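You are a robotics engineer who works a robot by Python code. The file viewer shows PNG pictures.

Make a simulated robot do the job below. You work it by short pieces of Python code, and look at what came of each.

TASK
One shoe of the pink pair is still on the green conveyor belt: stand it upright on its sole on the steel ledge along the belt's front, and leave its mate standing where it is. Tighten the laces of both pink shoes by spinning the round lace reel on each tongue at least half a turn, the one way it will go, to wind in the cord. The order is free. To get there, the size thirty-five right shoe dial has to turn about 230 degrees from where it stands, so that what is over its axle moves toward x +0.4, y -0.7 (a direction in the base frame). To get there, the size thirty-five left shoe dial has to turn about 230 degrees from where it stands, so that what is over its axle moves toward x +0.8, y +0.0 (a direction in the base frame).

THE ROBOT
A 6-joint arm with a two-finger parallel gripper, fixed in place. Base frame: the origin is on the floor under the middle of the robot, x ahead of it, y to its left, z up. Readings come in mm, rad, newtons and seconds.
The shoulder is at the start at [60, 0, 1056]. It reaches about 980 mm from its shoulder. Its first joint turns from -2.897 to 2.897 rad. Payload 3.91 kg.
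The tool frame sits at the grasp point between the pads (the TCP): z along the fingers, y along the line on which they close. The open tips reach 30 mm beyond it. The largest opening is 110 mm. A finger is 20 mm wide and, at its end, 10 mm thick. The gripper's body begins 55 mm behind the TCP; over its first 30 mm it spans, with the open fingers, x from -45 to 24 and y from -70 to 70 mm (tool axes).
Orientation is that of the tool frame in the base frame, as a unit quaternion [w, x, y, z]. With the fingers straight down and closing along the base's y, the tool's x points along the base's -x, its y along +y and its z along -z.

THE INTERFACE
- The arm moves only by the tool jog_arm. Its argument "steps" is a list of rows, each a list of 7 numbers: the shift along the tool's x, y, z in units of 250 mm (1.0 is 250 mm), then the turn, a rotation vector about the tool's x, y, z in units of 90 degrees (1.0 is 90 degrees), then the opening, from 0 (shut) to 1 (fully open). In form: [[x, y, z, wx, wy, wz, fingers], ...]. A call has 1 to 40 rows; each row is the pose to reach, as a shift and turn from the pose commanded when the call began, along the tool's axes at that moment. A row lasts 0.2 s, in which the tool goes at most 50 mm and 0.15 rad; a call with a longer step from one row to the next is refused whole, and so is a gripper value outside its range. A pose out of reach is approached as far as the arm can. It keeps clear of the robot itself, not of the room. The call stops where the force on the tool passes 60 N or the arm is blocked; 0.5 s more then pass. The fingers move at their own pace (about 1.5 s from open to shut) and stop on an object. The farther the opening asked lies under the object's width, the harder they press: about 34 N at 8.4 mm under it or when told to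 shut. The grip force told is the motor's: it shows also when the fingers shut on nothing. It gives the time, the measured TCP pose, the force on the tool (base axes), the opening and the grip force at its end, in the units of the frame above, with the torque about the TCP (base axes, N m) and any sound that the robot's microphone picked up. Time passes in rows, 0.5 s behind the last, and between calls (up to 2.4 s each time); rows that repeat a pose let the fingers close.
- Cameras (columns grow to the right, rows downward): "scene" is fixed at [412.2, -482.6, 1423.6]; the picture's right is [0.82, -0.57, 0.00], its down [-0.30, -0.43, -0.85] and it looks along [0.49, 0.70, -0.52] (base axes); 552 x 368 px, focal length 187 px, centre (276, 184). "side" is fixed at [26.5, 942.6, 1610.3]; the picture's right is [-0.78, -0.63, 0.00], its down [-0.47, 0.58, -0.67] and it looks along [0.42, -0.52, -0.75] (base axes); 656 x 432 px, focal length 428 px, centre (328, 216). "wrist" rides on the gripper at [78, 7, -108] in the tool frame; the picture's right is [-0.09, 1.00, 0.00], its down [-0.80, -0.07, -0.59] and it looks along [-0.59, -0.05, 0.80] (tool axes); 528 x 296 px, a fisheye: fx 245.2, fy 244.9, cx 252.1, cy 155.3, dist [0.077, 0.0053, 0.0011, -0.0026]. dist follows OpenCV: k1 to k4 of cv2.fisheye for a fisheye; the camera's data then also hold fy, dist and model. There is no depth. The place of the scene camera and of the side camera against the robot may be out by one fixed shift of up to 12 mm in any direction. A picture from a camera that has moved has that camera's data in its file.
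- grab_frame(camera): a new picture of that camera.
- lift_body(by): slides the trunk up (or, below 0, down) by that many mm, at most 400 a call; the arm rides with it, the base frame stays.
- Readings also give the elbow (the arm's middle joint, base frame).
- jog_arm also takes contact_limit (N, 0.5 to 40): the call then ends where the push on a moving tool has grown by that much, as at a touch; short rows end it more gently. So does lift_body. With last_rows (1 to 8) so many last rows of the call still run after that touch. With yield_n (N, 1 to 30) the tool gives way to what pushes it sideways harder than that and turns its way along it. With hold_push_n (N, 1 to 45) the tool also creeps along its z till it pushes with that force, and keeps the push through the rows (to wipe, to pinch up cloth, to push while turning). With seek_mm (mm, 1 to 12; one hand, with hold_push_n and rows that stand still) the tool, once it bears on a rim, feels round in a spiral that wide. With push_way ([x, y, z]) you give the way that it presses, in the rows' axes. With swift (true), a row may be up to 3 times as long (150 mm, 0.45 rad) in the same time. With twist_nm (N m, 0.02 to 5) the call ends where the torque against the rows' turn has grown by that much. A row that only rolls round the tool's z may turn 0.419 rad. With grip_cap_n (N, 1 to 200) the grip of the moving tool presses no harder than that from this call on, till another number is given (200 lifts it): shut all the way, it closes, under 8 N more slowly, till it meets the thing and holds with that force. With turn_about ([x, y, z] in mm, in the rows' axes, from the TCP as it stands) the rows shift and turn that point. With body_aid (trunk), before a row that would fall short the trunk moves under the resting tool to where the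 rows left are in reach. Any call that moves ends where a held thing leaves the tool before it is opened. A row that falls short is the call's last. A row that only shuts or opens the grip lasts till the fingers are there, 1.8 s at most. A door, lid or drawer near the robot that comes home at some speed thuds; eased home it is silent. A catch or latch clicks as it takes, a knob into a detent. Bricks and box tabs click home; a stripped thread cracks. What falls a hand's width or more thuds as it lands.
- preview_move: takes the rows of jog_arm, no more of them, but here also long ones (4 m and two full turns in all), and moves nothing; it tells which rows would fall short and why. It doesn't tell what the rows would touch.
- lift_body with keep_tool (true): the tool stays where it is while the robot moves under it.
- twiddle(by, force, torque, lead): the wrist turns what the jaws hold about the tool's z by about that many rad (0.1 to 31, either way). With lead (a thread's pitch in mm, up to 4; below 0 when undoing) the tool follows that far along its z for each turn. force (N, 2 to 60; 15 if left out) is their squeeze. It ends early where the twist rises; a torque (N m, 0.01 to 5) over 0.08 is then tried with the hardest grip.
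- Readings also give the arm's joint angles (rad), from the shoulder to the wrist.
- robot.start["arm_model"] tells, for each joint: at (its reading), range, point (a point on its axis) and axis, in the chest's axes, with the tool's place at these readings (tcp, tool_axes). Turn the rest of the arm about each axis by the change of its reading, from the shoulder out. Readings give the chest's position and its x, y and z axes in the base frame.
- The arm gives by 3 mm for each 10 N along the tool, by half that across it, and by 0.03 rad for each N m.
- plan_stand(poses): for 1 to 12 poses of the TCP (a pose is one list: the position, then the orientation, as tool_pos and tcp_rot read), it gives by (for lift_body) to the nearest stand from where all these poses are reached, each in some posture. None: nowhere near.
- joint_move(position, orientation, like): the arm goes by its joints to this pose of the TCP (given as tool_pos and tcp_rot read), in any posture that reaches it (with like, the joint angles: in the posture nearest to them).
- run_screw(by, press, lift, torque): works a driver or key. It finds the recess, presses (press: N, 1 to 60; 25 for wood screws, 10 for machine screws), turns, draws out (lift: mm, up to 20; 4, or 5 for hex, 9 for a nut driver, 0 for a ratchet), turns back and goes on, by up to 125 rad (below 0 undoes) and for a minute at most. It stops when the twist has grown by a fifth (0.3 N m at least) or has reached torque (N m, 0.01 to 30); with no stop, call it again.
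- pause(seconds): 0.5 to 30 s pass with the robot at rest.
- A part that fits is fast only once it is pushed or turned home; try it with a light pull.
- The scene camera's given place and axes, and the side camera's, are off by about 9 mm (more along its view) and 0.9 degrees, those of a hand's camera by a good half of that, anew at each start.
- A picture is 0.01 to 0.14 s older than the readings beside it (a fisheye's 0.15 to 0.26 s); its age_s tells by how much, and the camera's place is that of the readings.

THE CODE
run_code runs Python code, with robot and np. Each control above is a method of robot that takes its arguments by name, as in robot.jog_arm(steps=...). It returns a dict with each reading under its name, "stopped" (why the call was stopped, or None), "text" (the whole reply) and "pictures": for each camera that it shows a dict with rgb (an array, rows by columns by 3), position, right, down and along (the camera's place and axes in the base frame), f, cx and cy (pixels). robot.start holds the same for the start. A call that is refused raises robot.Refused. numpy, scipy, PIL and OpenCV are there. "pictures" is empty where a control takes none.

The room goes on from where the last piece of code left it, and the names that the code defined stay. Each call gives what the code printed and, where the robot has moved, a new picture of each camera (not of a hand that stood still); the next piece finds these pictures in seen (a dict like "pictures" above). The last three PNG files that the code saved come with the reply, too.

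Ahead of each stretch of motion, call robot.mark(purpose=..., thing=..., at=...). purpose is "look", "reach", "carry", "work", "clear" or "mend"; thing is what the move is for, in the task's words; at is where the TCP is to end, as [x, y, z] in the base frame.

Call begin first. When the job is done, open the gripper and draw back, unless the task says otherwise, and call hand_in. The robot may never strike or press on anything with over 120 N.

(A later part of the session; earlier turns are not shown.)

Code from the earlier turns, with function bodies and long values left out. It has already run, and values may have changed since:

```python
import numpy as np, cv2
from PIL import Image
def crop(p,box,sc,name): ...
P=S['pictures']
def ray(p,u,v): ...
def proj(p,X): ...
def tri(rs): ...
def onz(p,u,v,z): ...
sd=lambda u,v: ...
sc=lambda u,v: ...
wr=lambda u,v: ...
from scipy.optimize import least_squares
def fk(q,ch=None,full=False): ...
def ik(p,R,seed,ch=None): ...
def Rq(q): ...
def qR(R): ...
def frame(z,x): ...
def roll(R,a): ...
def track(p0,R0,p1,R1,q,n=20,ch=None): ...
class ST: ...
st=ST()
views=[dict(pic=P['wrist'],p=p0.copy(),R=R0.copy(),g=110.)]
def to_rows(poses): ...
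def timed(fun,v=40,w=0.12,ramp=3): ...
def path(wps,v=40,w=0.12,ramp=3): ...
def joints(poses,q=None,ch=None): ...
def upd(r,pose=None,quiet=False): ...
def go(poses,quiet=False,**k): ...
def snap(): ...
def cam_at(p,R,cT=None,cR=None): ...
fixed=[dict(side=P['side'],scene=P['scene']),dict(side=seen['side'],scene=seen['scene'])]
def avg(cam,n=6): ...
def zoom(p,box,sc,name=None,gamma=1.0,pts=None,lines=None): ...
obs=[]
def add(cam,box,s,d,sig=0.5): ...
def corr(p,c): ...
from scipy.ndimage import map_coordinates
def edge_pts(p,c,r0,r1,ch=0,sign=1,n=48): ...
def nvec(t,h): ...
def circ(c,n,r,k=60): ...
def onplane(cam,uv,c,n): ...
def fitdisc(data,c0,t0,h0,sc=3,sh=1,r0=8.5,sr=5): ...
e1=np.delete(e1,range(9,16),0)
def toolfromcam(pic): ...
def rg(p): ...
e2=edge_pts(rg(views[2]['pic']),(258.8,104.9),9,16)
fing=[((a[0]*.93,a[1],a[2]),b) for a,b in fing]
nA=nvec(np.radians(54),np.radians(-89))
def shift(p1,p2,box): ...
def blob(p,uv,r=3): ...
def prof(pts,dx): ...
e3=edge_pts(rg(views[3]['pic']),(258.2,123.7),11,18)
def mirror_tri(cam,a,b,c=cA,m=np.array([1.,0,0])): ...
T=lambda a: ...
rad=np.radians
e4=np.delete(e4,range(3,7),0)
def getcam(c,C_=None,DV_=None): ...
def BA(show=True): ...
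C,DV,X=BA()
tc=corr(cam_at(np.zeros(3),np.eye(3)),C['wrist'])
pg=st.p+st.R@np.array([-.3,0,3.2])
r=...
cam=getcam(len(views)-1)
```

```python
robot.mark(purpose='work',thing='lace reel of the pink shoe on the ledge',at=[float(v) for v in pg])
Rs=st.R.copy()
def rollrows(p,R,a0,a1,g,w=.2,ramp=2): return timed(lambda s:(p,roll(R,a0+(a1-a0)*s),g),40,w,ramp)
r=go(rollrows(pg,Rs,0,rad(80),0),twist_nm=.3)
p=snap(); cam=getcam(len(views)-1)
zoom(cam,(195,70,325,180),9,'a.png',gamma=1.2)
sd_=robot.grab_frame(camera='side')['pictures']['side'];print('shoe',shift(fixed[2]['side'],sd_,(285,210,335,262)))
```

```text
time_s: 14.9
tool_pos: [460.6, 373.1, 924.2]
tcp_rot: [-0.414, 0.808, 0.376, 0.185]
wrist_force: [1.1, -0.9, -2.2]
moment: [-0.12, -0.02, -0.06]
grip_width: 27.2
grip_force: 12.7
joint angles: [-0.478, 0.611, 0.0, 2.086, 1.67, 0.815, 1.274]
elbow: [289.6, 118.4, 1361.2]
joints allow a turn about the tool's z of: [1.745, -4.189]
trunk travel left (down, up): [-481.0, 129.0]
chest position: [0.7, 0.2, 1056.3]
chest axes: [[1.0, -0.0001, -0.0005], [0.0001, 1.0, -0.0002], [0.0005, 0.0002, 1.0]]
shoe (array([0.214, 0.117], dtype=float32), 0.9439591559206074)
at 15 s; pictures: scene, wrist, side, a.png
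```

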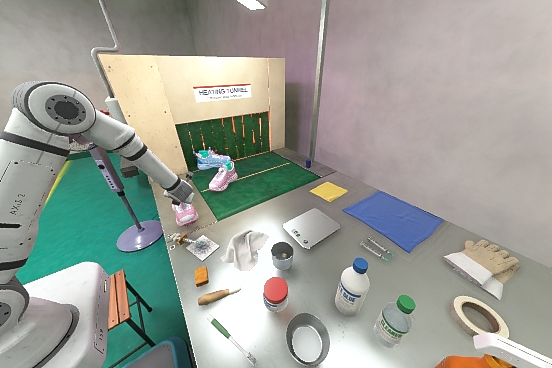

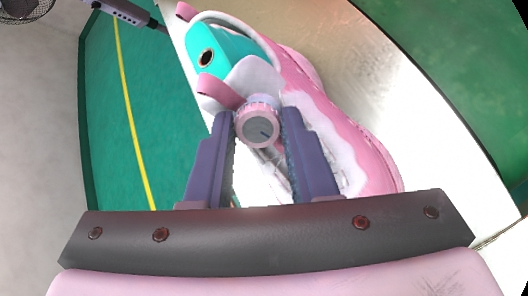

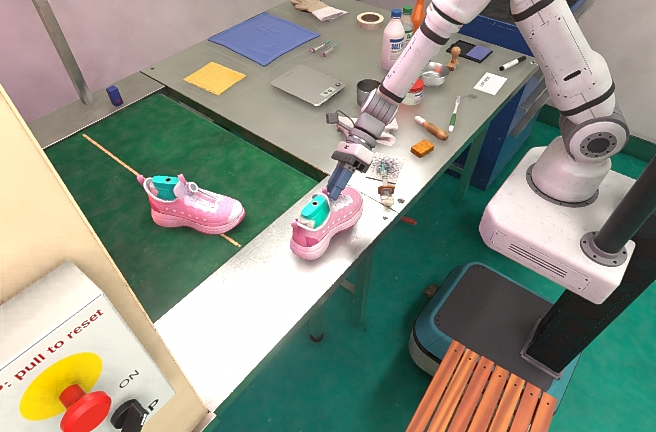

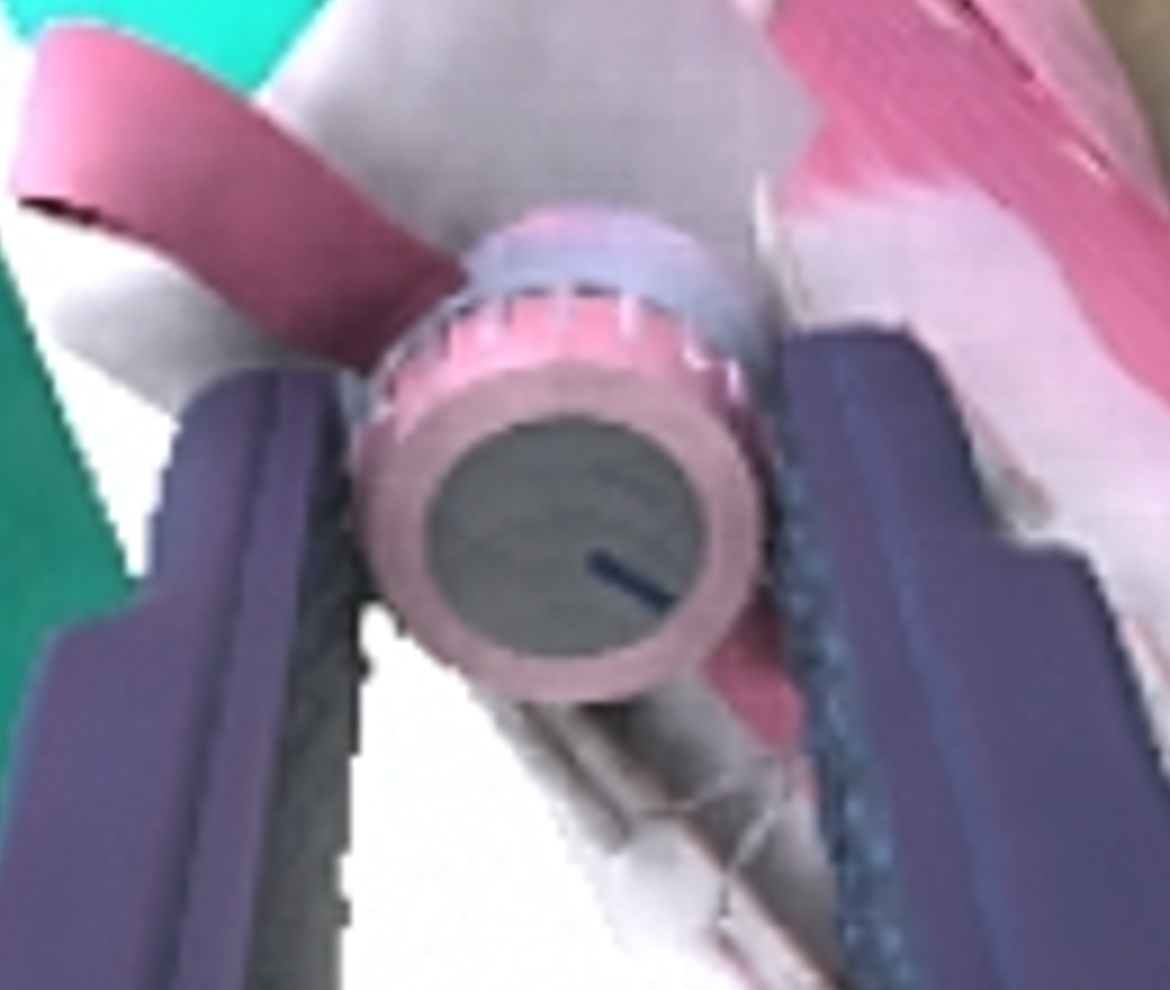

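```python
def stroke(pg,Rs,aprev,a):
    r=go([(pg,roll(Rs,aprev),37)]+rollrows(pg,Rs,aprev,0,37,w=.3),quiet=True);print('back',r['stopped'],r['wrist_force'],r['grip_width'])
    p1=snap()
    if r['stopped']: return p1,p1
    r=go([(pg,Rs,0)],quiet=True);print('shut',r['stopped'],r['wrist_force'],r['grip_width'],r['grip_force'])
    if r['stopped'] or not 25<r['grip_width']<29: return p1,snap()
    r=go(rollrows(pg,Rs,0,a,0),twist_nm=.3); return p1,snap()
def side_by(ims,name):
    im=Image.new('RGB',(sum(i.width for i in ims),max(i.height for i in ims)));x=0
    for i in ims: im.paste(i,(x,0));x+=i.width
    im.save(name)
p1,p2=stroke(pg,Rs,rad(80),rad(78))
side_by([zoom(q,(210,80,310,175),7) for q in(p1,p2)],'a.png')
```

```text
back None [0.6, -0.1, 0.7] 36.9
shut None [0.6, 0.4, 3.2] 26.9 12.6
time_s: 21.1
tool_pos: [463.0, 374.7, 924.9]
tcp_rot: [-0.411, 0.8, 0.391, 0.197]
wrist_force: [2.8, 0.5, 2.6]
moment: [0.03, -0.11, -0.04]
grip_width: 26.9
grip_force: 12.9
joint angles: [-0.476, 0.609, 0.0, 2.086, 1.677, 0.817, 1.227]
elbow: [291.9, 118.8, 1360.4]
joints allow a turn about the tool's z of: [1.745, -4.189]
trunk travel left (down, up): [-481.0, 129.0]
chest position: [0.4, -0.0, 1056.3]
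chest axes: [[1.0, 0.0, -0.0002], [0.0, 1.0, 0.0], [0.0002, 0.0, 1.0]]
at 21 s; pictures: scene, wrist, side, a.png
```

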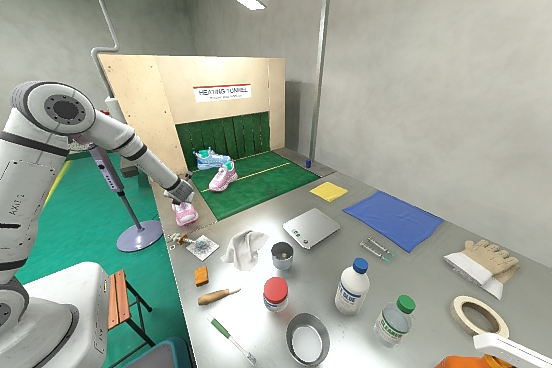

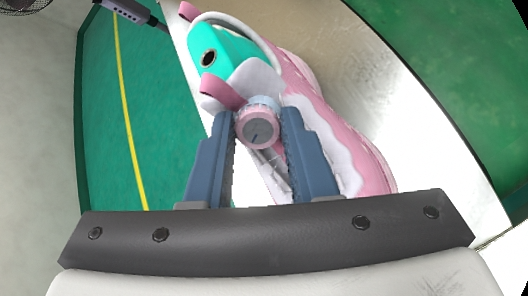

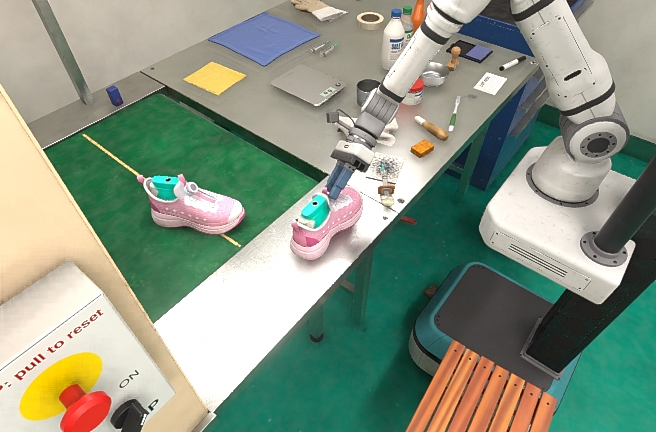

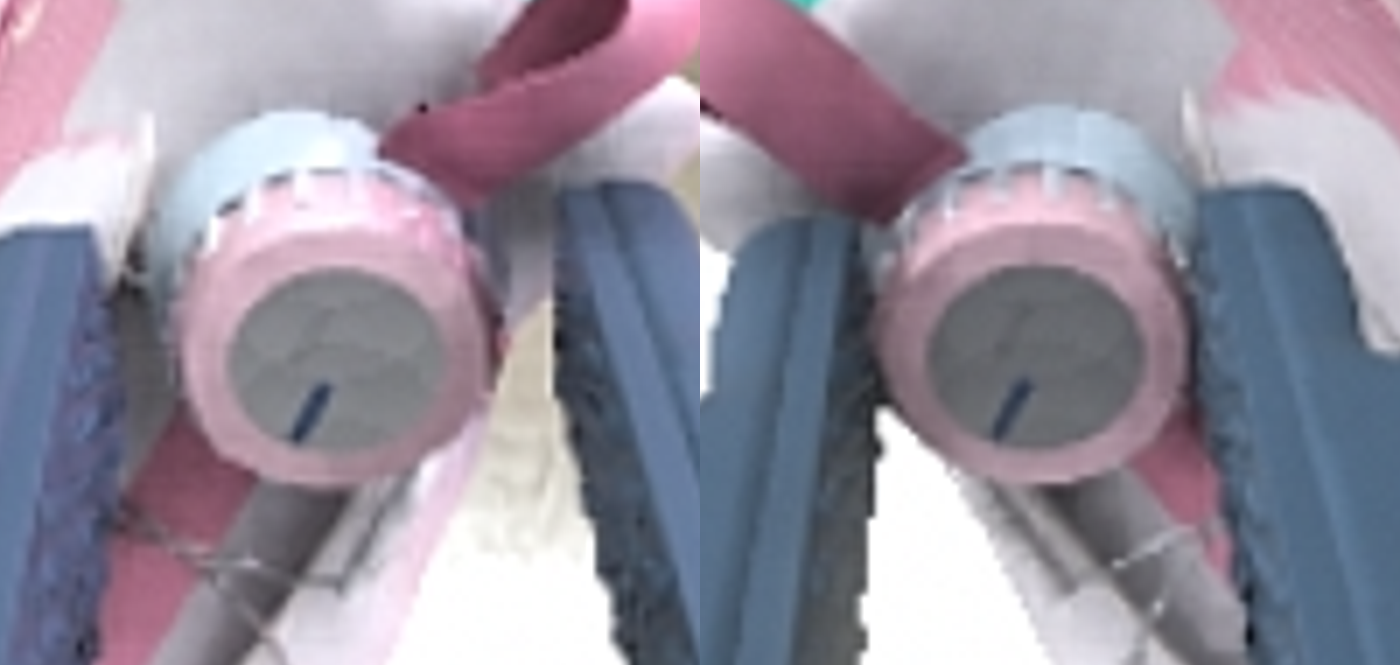

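```python
p1,p2=stroke(pg,Rs,rad(78),rad(76))
side_by([zoom(q,(210,80,310,175),7) for q in(p1,p2)],'a.png')
def markangle(k,c,n,uv=None,sign=1):
    cam=getcam(k); uv=proj(cam,c)[0] if uv is None else uv
    c2=onplane(cam,[uv],c,n)[0]; F=frame(-n,[0,0,1]); a=np.radians(np.arange(0,360,1.)); val=0
    for rr in np.arange(3,7.1,.5):
        q=proj(cam,c2+rr*(np.outer(np.cos(a),F[:,0])+np.outer(np.sin(a),F[:,1])))
        val=val+map_coordinates(cam['rgb'][...,0].astype(float),[q[:,1]-.5,q[:,0]-.5],order=1)
    from scipy.ndimage import gaussian_filter1d
    return int(np.argmin(gaussian_filter1d(val,4,mode='wrap')))
def centre(k,uv=(258,129.5)):
    e=edge_pts(rg(views[k]['pic']),uv,11.5,18.5); return cv2.fitEllipse(e.astype(np.float32))
for k in range(4,len(views)):
    el=centre(k,(258,126) if k==4 else (258,129.5));print(k,np.array(el[0]),np.array(el[1]),markangle(k,X['dialA'],nA,el[0]))
sd_=robot.grab_frame(camera='side')['pictures']['side'];print('shoe',shift(fixed[2]['side'],sd_,(285,210,335,262)))
```

```text
back None [0.3, 0.5, -0.3] 37.2
shut None [1.0, -2.0, 0.7] 26.9 13.4
time_s: 26.5
tool_pos: [461.6, 375.2, 923.6]
tcp_rot: [-0.407, 0.794, 0.403, 0.203]
wrist_force: [2.8, 0.2, 0.9]
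moment: [0.02, -0.09, -0.03]
grip_width: 26.9
grip_force: 12.7
joint angles: [-0.478, 0.609, 0.0, 2.087, 1.679, 0.813, 1.197]
elbow: [291.5, 121.2, 1360.4]
joints allow a turn about the tool's z of: [1.745, -4.189]
trunk travel left (down, up): [-481.0, 129.0]
chest position: [0.5, 0.1, 1056.3]
chest axes: [[1.0, 0.0, -0.0003], [0.0, 1.0, -0.0001], [0.0003, 0.0001, 1.0]]
4 [257.575 126.16 ] [26.627 30.374] 94
5 [257.885 129.748] [27.303 31.481] 94
6 [257.836 129.728] [27.046 31.35 ] 174
7 [258.097 131.488] [27.091 30.756] 167
8 [258.023 131.043] [26.531 30.918] 245
9 [259.159 131.848] [27.969 30.547] 231
10 [258.05  131.136] [26.871 30.897] 313
shoe (array([0.357, 0.126], dtype=float32), 0.9310519836747337)
at 26 s; pictures: scene, wrist, side, a.png
```

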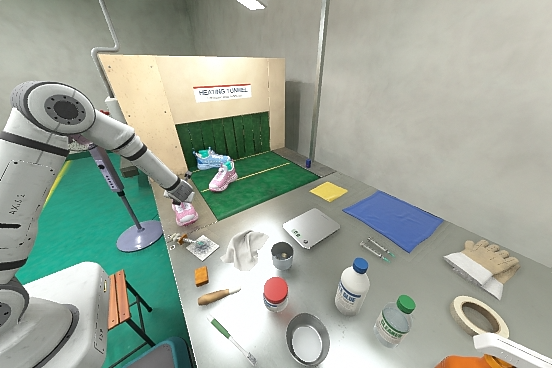

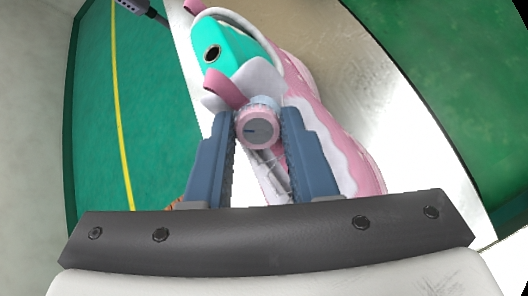

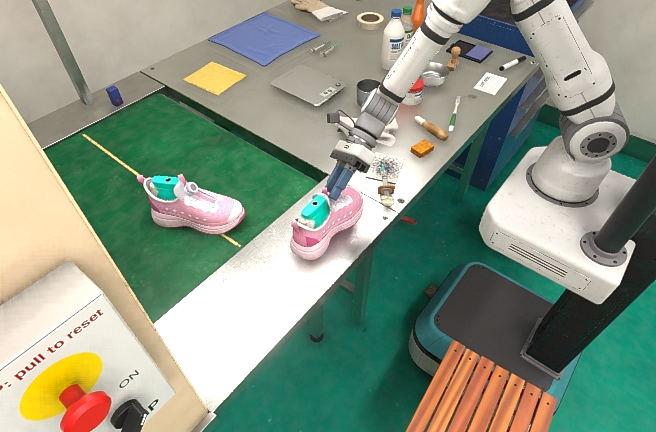

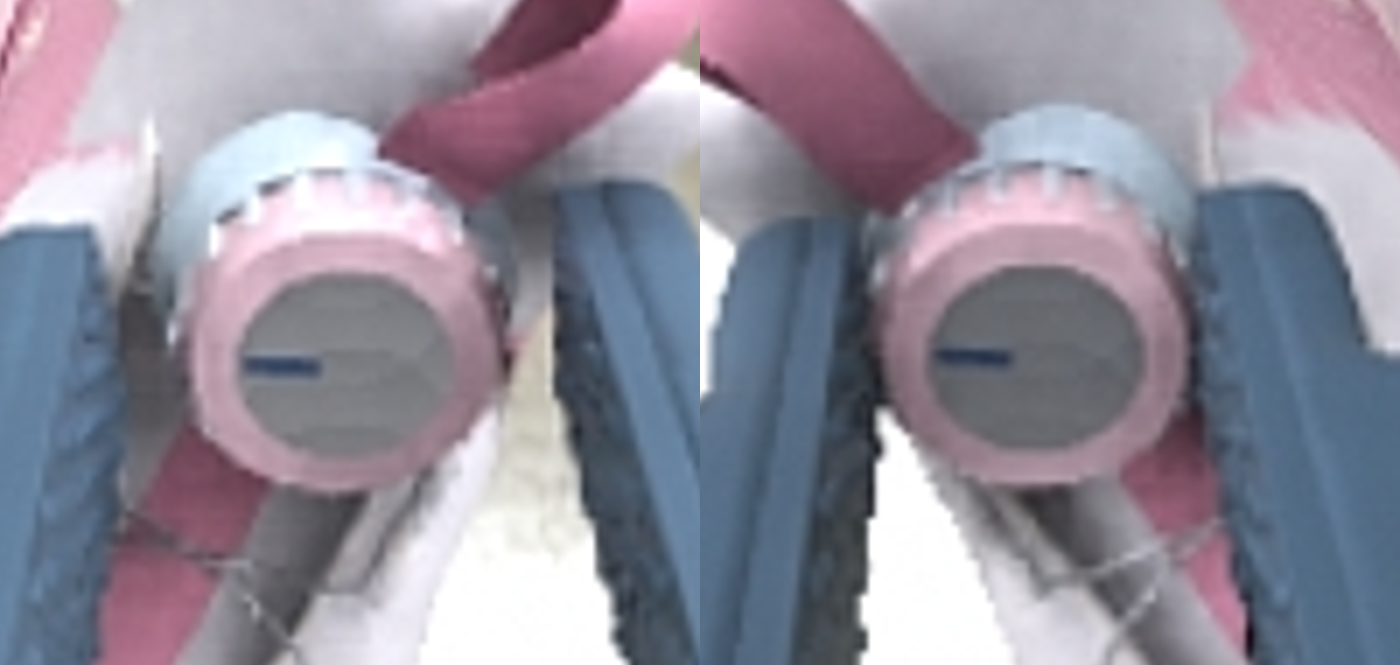

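```python
def markdir(k,c,n,uv=None,R=11.8):
    cam=getcam(k); uv=np.array(centre(k)[0]) if uv is None else np.array(uv)
    yy,xx=np.mgrid[0:296,0:528]+.5; m=((xx-uv[0])/(R*1.17))**2+((yy-uv[1])/R)**2<1
    a=cam['rgb'][...,0].astype(float); med=np.median(a[m]); lo=a[m].min(); wt=np.clip(med-a-.4*(med-lo),0,None)*m
    v,u=np.nonzero(wt); Q=onplane(cam,np.c_[u+.5,v+.5],c,n); F=frame(-n,[0,0,1]); q=(Q@F)[:,:2]; ww=wt[v,u]
    mu=(q*ww[:,None]).sum(0)/ww.sum(); ev,V=np.linalg.eigh(np.cov(q.T,aweights=ww)); d=V[:,1]
    c2=(onplane(cam,[uv],c,n)@F)[0,:2]
    if d@(mu-c2)<0:d=-d
    return round(np.degrees(np.arctan2(d[1],d[0]))%360,1),round(np.degrees(np.arctan2(*(mu-c2)[::-1]))%360,1)
for k in range(5,len(views)): print(k,markdir(k,X['dialA'],nA))
```

```text
5 (np.float64(91.1), np.float64(94.0))
6 (np.float64(170.9), np.float64(174.3))
7 (np.float64(170.4), np.float64(167.7))
8 (np.float64(249.8), np.float64(245.3))
9 (np.float64(239.8), np.float64(231.8))
10 (np.float64(315.0), np.float64(313.1))
at 26 s; pictures: none, as the robot has not moved
```

```python
r=go(rollrows(pg,Rs,rad(76),rad(90),0,w=.12),twist_nm=.2)
p1=snap()
robot.mark(purpose='clear',thing='lace reel of the pink shoe on the ledge',at=[float(v) for v in pg+40*nA])
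r=go([(st.p,st.R,37)],quiet=True);print(r['stopped'],r['wrist_force'],r['grip_width'])
p2=snap()
side_by([zoom(q,(210,80,310,175),7) for q in(p1,p2)],'a.png')
for k in (len(views)-2,len(views)-1): print(k,markdir(k,X['dialA'],nA))
sd_=robot.grab_frame(camera='side')['pictures']['side'];print('shoe',shift(fixed[2]['side'],sd_,(285,210,335,262)))
```

```text
time_s: 27.8
tool_pos: [459.4, 375.1, 924.8]
tcp_rot: [-0.426, 0.827, 0.329, 0.161]
wrist_force: [-1.0, 0.4, -0.5]
moment: [0.01, -0.02, -0.01]
grip_width: 26.9
grip_force: 12.8
joint angles: [-0.476, 0.613, 0.0, 2.086, 1.67, 0.82, 1.386]
elbow: [291.9, 118.6, 1361.5]
joints allow a turn about the tool's z of: [1.571, -4.363]
trunk travel left (down, up): [-481.0, 129.0]
chest position: [0.2, 0.1, 1056.3]
chest axes: [[1.0, 0.0, 0.0], [0.0, 1.0, -0.0001], [0.0, 0.0001, 1.0]]
stopped in row 4: the torque grew by the amount asked; the commanded pose is now the measured one
None [-0.3, -0.4, 0.2] 36.9
11 (np.float64(326.1), np.float64(321.5))
12 (np.float64(325.8), np.float64(321.6))
shoe (array([-0.821, -0.033], dtype=float32), 0.9690911396530267)
at 28 s; pictures: scene, wrist, side, a.png
```

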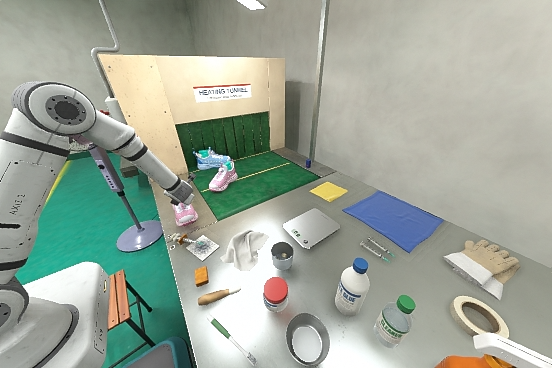

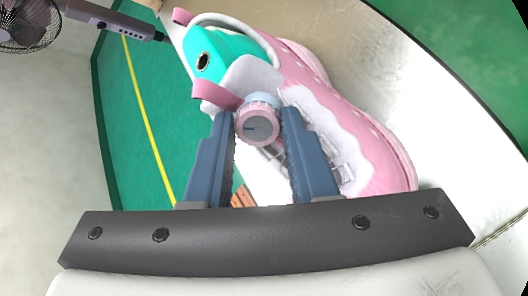

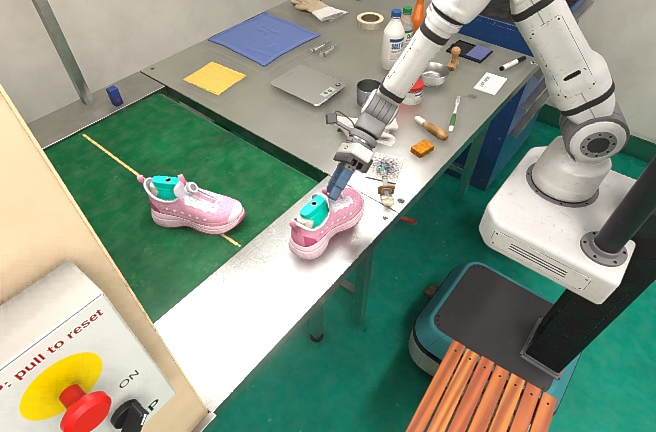

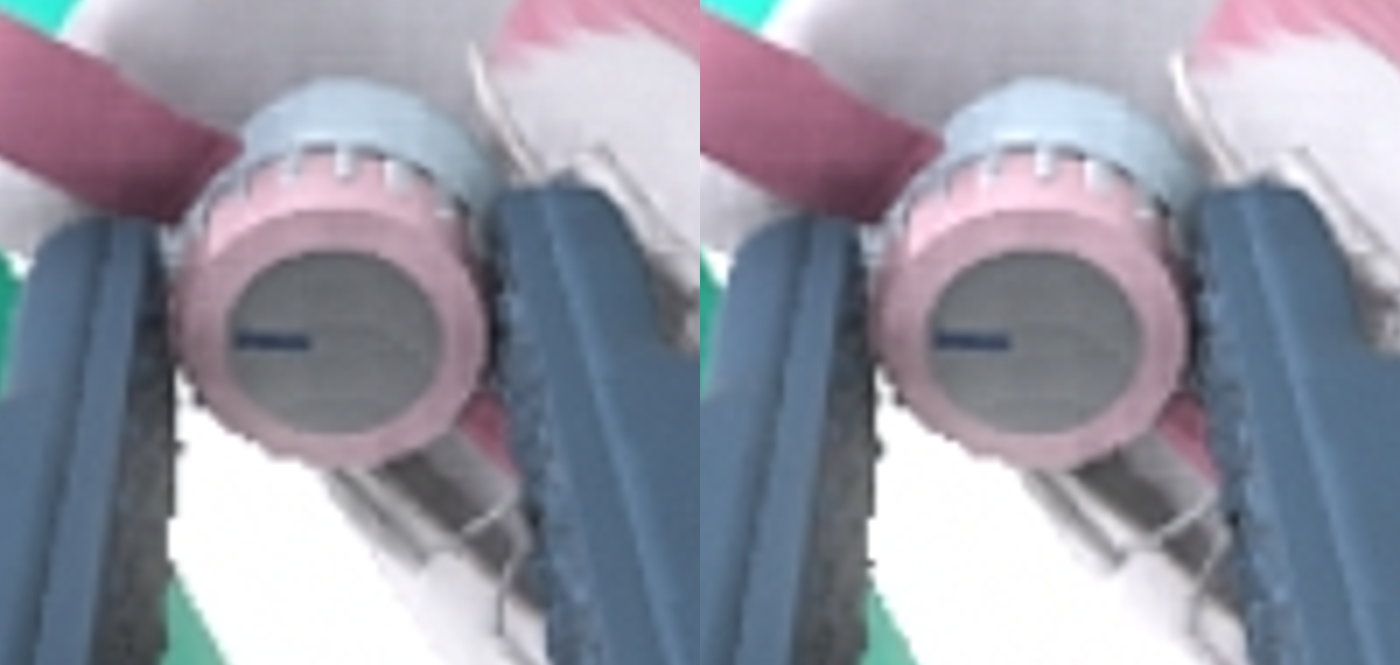

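```python
hB=np.arctan2(*(X['dialB']-X['heelB'])[1::-1]);print(np.degrees(hB))
cB=X['dialB']+[0,0,1.5]; nB=nvec(rad(54),hB)
RB=frame(-nB,[0,0,-1]); RBs=roll(RB,rad(-41))
qn,_=ik(st.p,st.R,st.q,st.ch)
q1,_=ik(st.p+30*nA,st.R,qn,st.ch)
q3,e=ik(cB+58*nB,RBs,[-.74,1,0,1.2,-1.3,.2,.7],st.ch);print(q3,e)
q4,e=ik(cB+24*nB,RBs,q3,st.ch);print(q4,e)
def box(x,y,z,n=4): return np.array(np.meshgrid(np.linspace(*x,n),np.linspace(*y,n),np.linspace(*z,n))).reshape(3,-1).T
def gpts(g): return dict(f=np.r_[box((-10,10),(g/2,g/2+12),(-55,30)),box((-10,10),(-g/2-12,-g/2),(-55,30))],b=np.r_[box((-45,24),(-75,75),(-85,-55),6),box((-60,60),(-75,75),(-205,-85),5)],c=box((40,120),(-30,40),(-150,-80),5))
def shoe_clear(Q,c,h):
    f=np.array([np.cos(h),np.sin(h),0]);l=np.array([-f[1],f[0],0]);L=np.c_[(Q-c)@f,(Q-c)@l,Q[:,2]-c[2]];d=[]
    for lo,hi in [((55,-52,-115),(120,52,-55)),((15,-48,-115),(55,48,-25)),((-10,-42,-115),(15,42,12)),((-135,-42,-115),(-10,42,38))]:
        d.append(np.linalg.norm(np.maximum(0,np.maximum(np.array(lo)-L,L-np.array(hi))),axis=1).min())
    return min(d)
def report(ps,step=2):
    J=joints(ps)
    for (p,R,g),j in list(zip(ps,J))[::step]+[(ps[-1],J[-1])]:
        G={k:p+v@R.T for k,v in gpts(g).items()};A=np.concatenate(list(G.values()))
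        print(np.round(p),np.round(j[:6],2),'A',[int(shoe_clear(v,X['dialA'],-np.pi/2)) for v in G.values()],'B',[int(shoe_clear(v,cB,hB)) for v in G.values()],'zmin',int(A[:,2].min()),'ymax',int(A[:,1].max()))
from scipy.interpolate import PchipInterpolator as PI
def jpath(qs,ts,g0,g1,v=40,w=.14,ramp=3):
    cp=PI(ts,np.array(qs)); return timed(lambda s:fk(cp(s),st.ch)+(g0+(g1-g0)*s,),v,w,ramp)
def mixpath(pts,tp,qs,tq,gs,v=40,w=.14,ramp=3):
    cq=PI(tq,np.array(qs));cp=PI(tp,np.array(pts)); return timed(lambda s:(cp(s),fk(cq(s),st.ch)[1],float(np.interp(s,tp,gs))),v,w,ramp)
ps=mixpath([st.p,st.p+32*nA,[560,420,985],cB+58*nB],[0,.12,.55,1],[qn,qn,q3],[0,.07,1],[37,37,38,38],v=25)
print(len(ps));report(ps)
print(robot.preview_move(steps=to_rows(ps))['text'])
```

```text
-149.05866649844904
[-0.76   0.985  0.     1.218 -1.526  0.177  0.94 ] 2.1847440771177947e-16
[-0.751  1.087  0.     1.064 -1.237  0.18   0.642] 1.3579124445026155e-15
32
[459. 368. 929.] [-0.47  0.6   2.1   1.66  0.82  1.39] A [0, 36, 92] B [194, 224, 229] zmin 887 ymax 409
[468. 355. 956.] [-0.43  0.54  2.06  1.47  0.83  1.49] A [8, 69, 120] B [202, 236, 252] zmin 914 ymax 394
[501. 377. 973.] [-0.46  0.58  1.84  1.13  0.85  1.64] A [9, 91, 120] B [174, 209, 243] zmin 933 ymax 412
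[529. 396. 981.] [-0.5   0.64  1.64  0.86  0.91  1.69] A [8, 89, 128] B [153, 195, 234] zmin 943 ymax 448
[550. 412. 985.] [-0.54  0.7   1.47  0.64  0.97  1.67] A [14, 90, 132] B [137, 188, 231] zmin 949 ymax 483
[567. 426. 985.] [-0.58  0.74  1.35  0.46  1.    1.61] A [30, 89, 130] B [124, 182, 225] zmin 952 ymax 514
[582. 439. 983.] [-0.63  0.78  1.25  0.29  1.01  1.51] A [45, 85, 125] B [115, 169, 219] zmin 949 ymax 536
[596. 451. 981.] [-0.67  0.82  1.19  0.14  0.99  1.39] A [64, 79, 114] B [109, 154, 213] zmin 945 ymax 548
[609. 464. 977.] [-0.7   0.84  1.15 -0.    0.94  1.26] A [84, 76, 93] B [102, 145, 206] zmin 941 ymax 550
[622. 477. 973.] [-0.73  0.86  1.15 -0.14  0.86  1.13] A [101, 79, 67] B [90, 140, 198] zmin 936 ymax 557
[635. 489. 968.] [-0.76  0.87  1.16 -0.29  0.75  1.01] A [115, 74, 42] B [79, 135, 184] zmin 932 ymax 559
[647. 501. 963.] [-0.77  0.88  1.18 -0.44  0.63  0.91] A [116, 72, 20] B [67, 129, 164] zmin 930 ymax 573
[658. 514. 957.] [-0.78  0.9   1.21 -0.61  0.5   0.82] A [112, 50, 6] B [53, 124, 144] zmin 925 ymax 587
[670. 526. 951.] [-0.78  0.92  1.23 -0.83  0.38  0.78] A [111, 35, 6] B [39, 112, 122] zmin 916 ymax 596
[681. 538. 945.] [-0.77  0.95  1.23 -1.11  0.27  0.8 ] A [116, 25, 12] B [25, 89, 99] zmin 901 ymax 598
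[690. 548. 939.] [-0.76  0.98  1.22 -1.44  0.19  0.9 ] A [125, 21, 43] B [11, 71, 77] zmin 891 ymax 596
[692. 550. 938.] [-0.76  0.98  1.22 -1.53  0.18  0.94] A [127, 19, 50] B [9, 67, 73] zmin 890 ymax 596
would fall short: row 26, 27, 28, 29, 30, 31, 32 (row 26: joint 4 at its end (1 is at the shoulder); short by 2.0 mm and 1.204 rad; another posture of the arm reaches the last pose; with body_aid the robot looks for a place from which the rows are in reach)
at 28 s; pictures: scene, wrist, side
```

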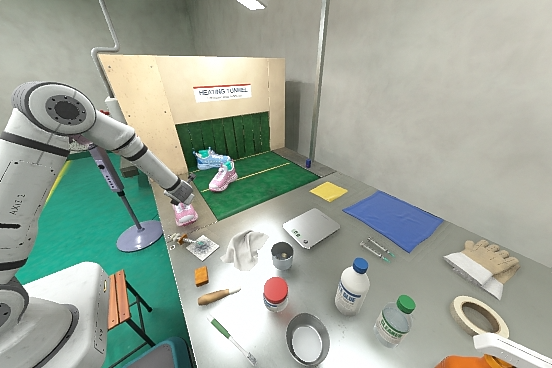

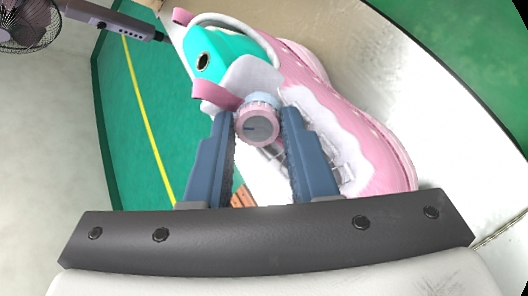

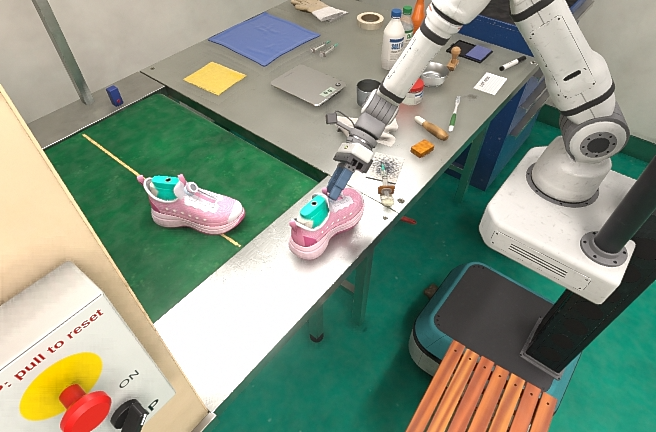

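```python
r=go(path([(st.p+36*nA,roll(st.R,rad(-8)),37)],v=15,ramp=2))
p=snap();k=len(views)-1;cam=getcam(k);uv=proj(cam,X['dialA'])[0];print(uv)
el=cv2.fitEllipse(edge_pts(rg(p),uv,8,17).astype(np.float32));print(el,markdir(k,X['dialA'],nA,el[0],R=9.5))
zoom(cam,(195,45,325,155),8,'a.png')
RB=frame(-nB,[0,0,1]); RBs=roll(RB,rad(-41))
qn,_=ik(st.p,st.R,st.q,st.ch)
q3,e=ik(cB+58*nB,RBs,[-.76,1,0,1.2,1.6,-.18,.9],st.ch);print(qn,q3,e)
print('straight in joints');report(jpath([qn,q3],[0,1],37,37,v=25),1)
qm=(qn*.6+q3*.4);pm,Rm=fk(qm,st.ch);qm,_=ik(pm+[15,-20,20],Rm,qm,st.ch)
ps=jpath([qn,qm,q3],[0,.4,1],37,37,v=30,w=.12);print('bowed');report(ps,1)
print(robot.preview_move(steps=to_rows(ps))['text'])
```

```text
time_s: 29.5
tool_pos: [461.5, 344.4, 944.4]
tcp_rot: [-0.417, 0.801, 0.386, 0.188]
wrist_force: [0.9, -0.3, 0.7]
moment: [0.03, 0.0, 0.02]
grip_width: 36.9
grip_force: 0.1
joint angles: [-0.415, 0.55, 0.0, 2.124, 1.592, 0.85, 1.283]
elbow: [281.6, 99.1, 1374.4]
joints allow a turn about the tool's z of: [1.745, -4.189]
trunk travel left (down, up): [-481.0, 129.0]
chest position: [0.4, -0.0, 1056.3]
chest axes: [[1.0, 0.0, -0.0002], [0.0, 1.0, 0.0001], [0.0002, -0.0001, 1.0]]
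[258.872 101.238]
((256.53680419921875, 104.62677764892578), (23.704730987548828, 25.428627014160156), 78.03172302246094) (np.float64(322.7), np.float64(319.0))
[-0.421  0.545  0.     2.127  1.597  0.842  1.282] [-0.76   0.984  0.     1.219  1.614 -0.177  0.942] 1.4939103015856053e-15
straight in joints
[467. 350. 943.] [-0.43  0.55  2.11  1.6   0.82  1.27] A [6, 57, 117] B [200, 237, 257] zmin 904 ymax 389
[480. 358. 939.] [-0.44  0.57  2.07  1.6   0.78  1.26] A [0, 55, 110] B [183, 224, 248] zmin 900 ymax 397
[501. 370. 932.] [-0.46  0.6   2.01  1.6   0.71  1.24] A [0, 58, 96] B [158, 207, 234] zmin 894 ymax 409
[521. 383. 927.] [-0.49  0.63  1.95  1.6   0.64  1.22] A [0, 45, 82] B [134, 190, 219] zmin 890 ymax 422
[541. 396. 922.] [-0.51  0.66  1.89  1.6   0.57  1.19] A [6, 28, 71] B [111, 175, 205] zmin 887 ymax 435
[561. 410. 919.] [-0.53  0.69  1.82  1.6   0.5   1.17] A [20, 12, 66] B [89, 163, 191] zmin 886 ymax 449
[580. 425. 916.] [-0.56  0.72  1.76  1.6   0.43  1.14] A [32, 0, 69] B [70, 151, 179] zmin 886 ymax 463
[599. 440. 915.] [-0.58  0.76  1.69  1.6   0.35  1.12] A [47, 0, 75] B [53, 137, 170] zmin 886 ymax 481
[618. 456. 915.] [-0.61  0.79  1.62  1.61  0.28  1.09] A [63, 3, 82] B [42, 123, 163] zmin 883 ymax 502
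[635. 473. 917.] [-0.64  0.82  1.55  1.61  0.2   1.07] A [78, 4, 91] B [37, 108, 158] zmin 882 ymax 525
[652. 491. 919.] [-0.66  0.86  1.47  1.61  0.11  1.04] A [93, 9, 98] B [33, 95, 148] zmin 883 ymax 548
[667. 510. 924.] [-0.69  0.9   1.4   1.61  0.02  1.01] A [106, 14, 103] B [26, 83, 138] zmin 886 ymax 573
[681. 530. 930.] [-0.73  0.94  1.31  1.61 -0.08  0.98] A [118, 20, 106] B [13, 68, 131] zmin 890 ymax 598
[689. 543. 935.] [-0.75  0.97  1.25  1.61 -0.14  0.95] A [124, 19, 107] B [11, 60, 123] zmin 895 ymax 616
[692. 550. 938.] [-0.76  0.98  1.22  1.61 -0.18  0.94] A [127, 19, 107] B [9, 57, 119] zmin 897 ymax 624
[692. 550. 938.] [-0.76  0.98  1.22  1.61 -0.18  0.94] A [127, 19, 107] B [9, 57, 119] zmin 897 ymax 624
bowed
[469. 349. 944.] [-0.42  0.55  2.1   1.58  0.82  1.28] A [7, 59, 118] B [199, 237, 257] zmin 905 ymax 388
[486. 354. 942.] [-0.43  0.57  2.05  1.56  0.77  1.28] A [2, 60, 114] B [181, 226, 250] zmin 903 ymax 394
[512. 364. 939.] [-0.45  0.6   1.98  1.53  0.7   1.28] A [0, 70, 104] B [156, 210, 239] zmin 901 ymax 403
[537. 375. 937.] [-0.47  0.62  1.91  1.51  0.63  1.27] A [5, 57, 95] B [132, 198, 227] zmin 901 ymax 413
[562. 387. 936.] [-0.48  0.65  1.84  1.49  0.56  1.26] A [29, 43, 91] B [111, 189, 215] zmin 902 ymax 425
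[587. 400. 936.] [-0.5   0.68  1.77  1.48  0.49  1.25] A [48, 29, 93] B [94, 178, 206] zmin 905 ymax 438
[611. 414. 937.] [-0.53  0.71  1.7   1.48  0.41  1.23] A [65, 18, 100] B [80, 165, 198] zmin 908 ymax 452
[633. 431. 939.] [-0.55  0.75  1.63  1.49  0.33  1.21] A [81, 26, 110] B [70, 150, 189] zmin 908 ymax 474
[653. 450. 941.] [-0.58  0.79  1.55  1.49  0.24  1.18] A [97, 34, 119] B [60, 130, 180] zmin 907 ymax 498
[670. 472. 942.] [-0.62  0.83  1.48  1.51  0.15  1.13] A [111, 35, 125] B [53, 111, 165] zmin 907 ymax 526
[683. 496. 943.] [-0.66  0.88  1.39  1.53  0.05  1.08] A [122, 34, 126] B [35, 93, 150] zmin 905 ymax 556
[691. 523. 942.] [-0.71  0.93  1.31  1.57 -0.06  1.01] A [128, 31, 120] B [21, 74, 136] zmin 903 ymax 590
[692. 541. 939.] [-0.74  0.97  1.25  1.6  -0.14  0.97] A [128, 23, 112] B [12, 62, 124] zmin 899 ymax 613
[692. 550. 938.] [-0.76  0.98  1.22  1.61 -0.18  0.94] A [127, 19, 107] B [9, 57, 119] zmin 897 ymax 624
[692. 550. 938.] [-0.76  0.98  1.22  1.61 -0.18  0.94] A [127, 19, 107] B [9, 57, 119] zmin 897 ymax 624
every row is in reach
at 30 s; pictures: scene, wrist, side, a.png
```

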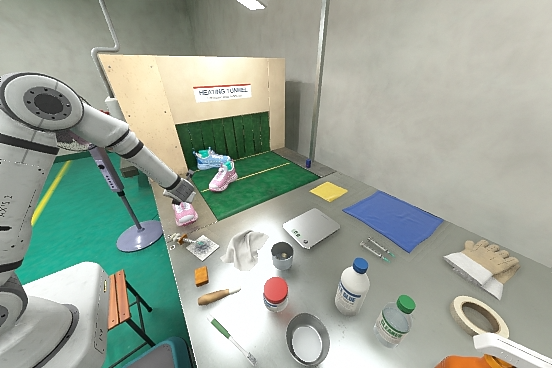

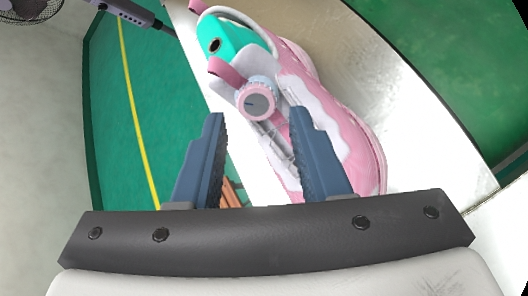

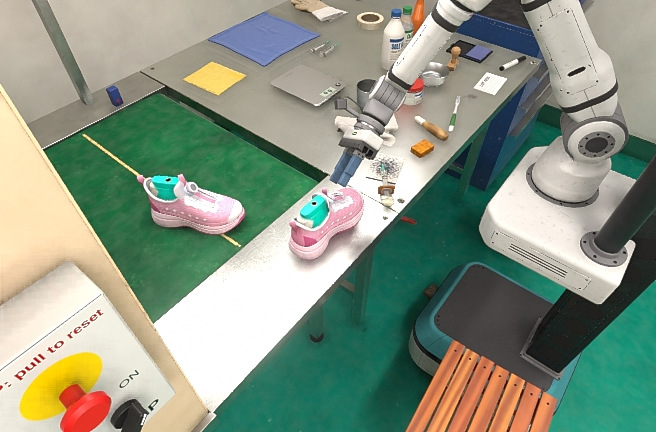

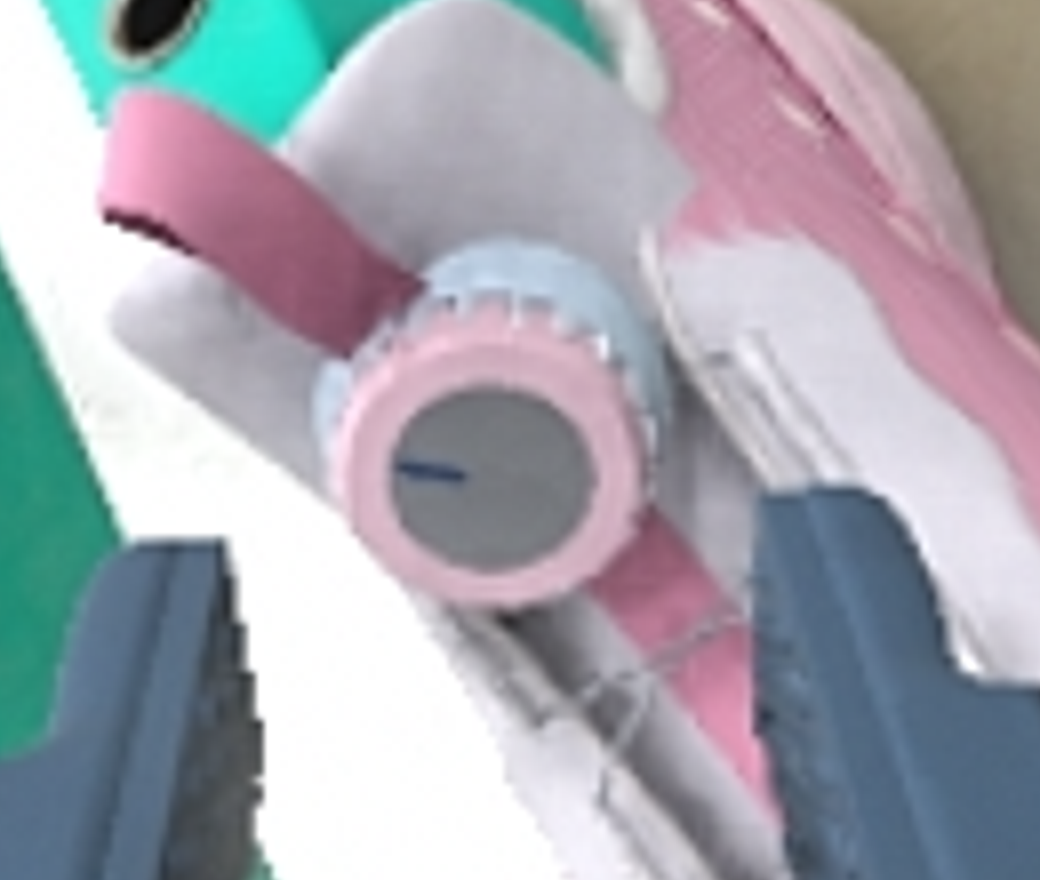

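```python
qm=(qn*.65+q3*.35);pm,Rm=fk(qm,st.ch);qm,_=ik(pm+[10,-35,55],Rm,qm,st.ch)
ps=jpath([qn,qm,q3],[0,.35,1],37,37,v=28,w=.11);report(ps,1)
t=robot.preview_move(steps=to_rows(ps))['text'];print(t)
if t.startswith('every row'):
    robot.mark(purpose='reach',thing='lace reel of the pink shoe on the belt',at=[float(v) for v in cB+24*nB])
    r=go(ps)
    p=snap();kB=len(views)-1;cam=getcam(kB);print(proj(cam,cB))
    zoom(cam,(195,45,325,155),9,'a.png',lines=[proj(cam,circ(cB,nB,8.85))])
    zoom(cam,(0,0,528,296),3,'b.png',pts=proj(cam,np.array([X[n] for n in X])))
```

```text
[469. 347. 947.] [-0.42  0.55  2.1   1.57  0.82  1.3 ] A [10, 63, 121] B [201, 239, 260] zmin 907 ymax 387
[486. 350. 950.] [-0.43  0.55  2.05  1.52  0.77  1.32] A [10, 70, 122] B [187, 232, 258] zmin 911 ymax 389
[511. 356. 954.] [-0.44  0.56  1.99  1.46  0.7   1.34] A [8, 87, 120] B [168, 225, 254] zmin 916 ymax 395
[536. 364. 959.] [-0.45  0.57  1.92  1.41  0.64  1.35] A [10, 81, 119] B [152, 221, 250] zmin 924 ymax 402
[560. 372. 967.] [-0.46  0.58  1.86  1.39  0.57  1.35] A [29, 75, 122] B [141, 221, 248] zmin 933 ymax 411
[582. 381. 976.] [-0.48  0.59  1.81  1.39  0.52  1.35] A [54, 68, 130] B [135, 220, 250] zmin 944 ymax 420
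[605. 392. 985.] [-0.49  0.61  1.75  1.39  0.45  1.34] A [76, 60, 139] B [131, 214, 250] zmin 955 ymax 431
[626. 406. 991.] [-0.51  0.63  1.69  1.39  0.38  1.33] A [98, 56, 148] B [126, 202, 247] zmin 962 ymax 445
[647. 422. 995.] [-0.54  0.67  1.62  1.4   0.31  1.3 ] A [115, 59, 156] B [119, 187, 239] zmin 963 ymax 464
[664. 442. 995.] [-0.57  0.71  1.55  1.42  0.23  1.26] A [126, 62, 160] B [107, 167, 221] zmin 962 ymax 488
[679. 464. 991.] [-0.61  0.76  1.48  1.44  0.15  1.21] A [133, 65, 159] B [89, 146, 201] zmin 956 ymax 515
[689. 486. 983.] [-0.64  0.81  1.41  1.47  0.06  1.15] A [136, 61, 154] B [66, 123, 179] zmin 946 ymax 543
[694. 509. 971.] [-0.68  0.87  1.34  1.51 -0.02  1.08] A [136, 51, 143] B [45, 100, 159] zmin 932 ymax 572
[695. 530. 955.] [-0.72  0.93  1.28  1.56 -0.1   1.01] A [132, 38, 127] B [25, 78, 138] zmin 916 ymax 599
[693. 544. 944.] [-0.75  0.97  1.24  1.59 -0.15  0.97] A [129, 25, 114] B [14, 64, 125] zmin 904 ymax 616
[692. 550. 938.] [-0.76  0.98  1.22  1.61 -0.18  0.94] A [127, 19, 107] B [9, 57, 119] zmin 897 ymax 624
[692. 550. 938.] [-0.76  0.98  1.22  1.61 -0.18  0.94] A [127, 19, 107] B [9, 57, 119] zmin 897 ymax 624
every row is in reach
time_s: 33.2
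tool_pos: [692.2, 547.9, 937.5]
tcp_rot: [0.039, 0.721, 0.524, 0.452]
wrist_force: [-0.9, -0.4, 0.5]
moment: [0.02, 0.03, -0.03]
grip_width: 36.9
grip_force: 0.0
joint angles: [-0.756, 0.984, 0.0, 1.22, 1.607, -0.169, 0.944]
elbow: [316.5, 240.5, 1246.9]
joints allow a turn about the tool's z of: [2.094, -4.014]
trunk travel left (down, up): [-481.0, 129.0]
chest position: [0.4, -0.0, 1056.3]
chest axes: [[1.0, 0.0, -0.0002], [0.0, 1.0, 0.0], [0.0002, 0.0, 1.0]]
[[256.493 101.616]]
at 33 s; pictures: scene, wrist, side, a.png, b.png
```

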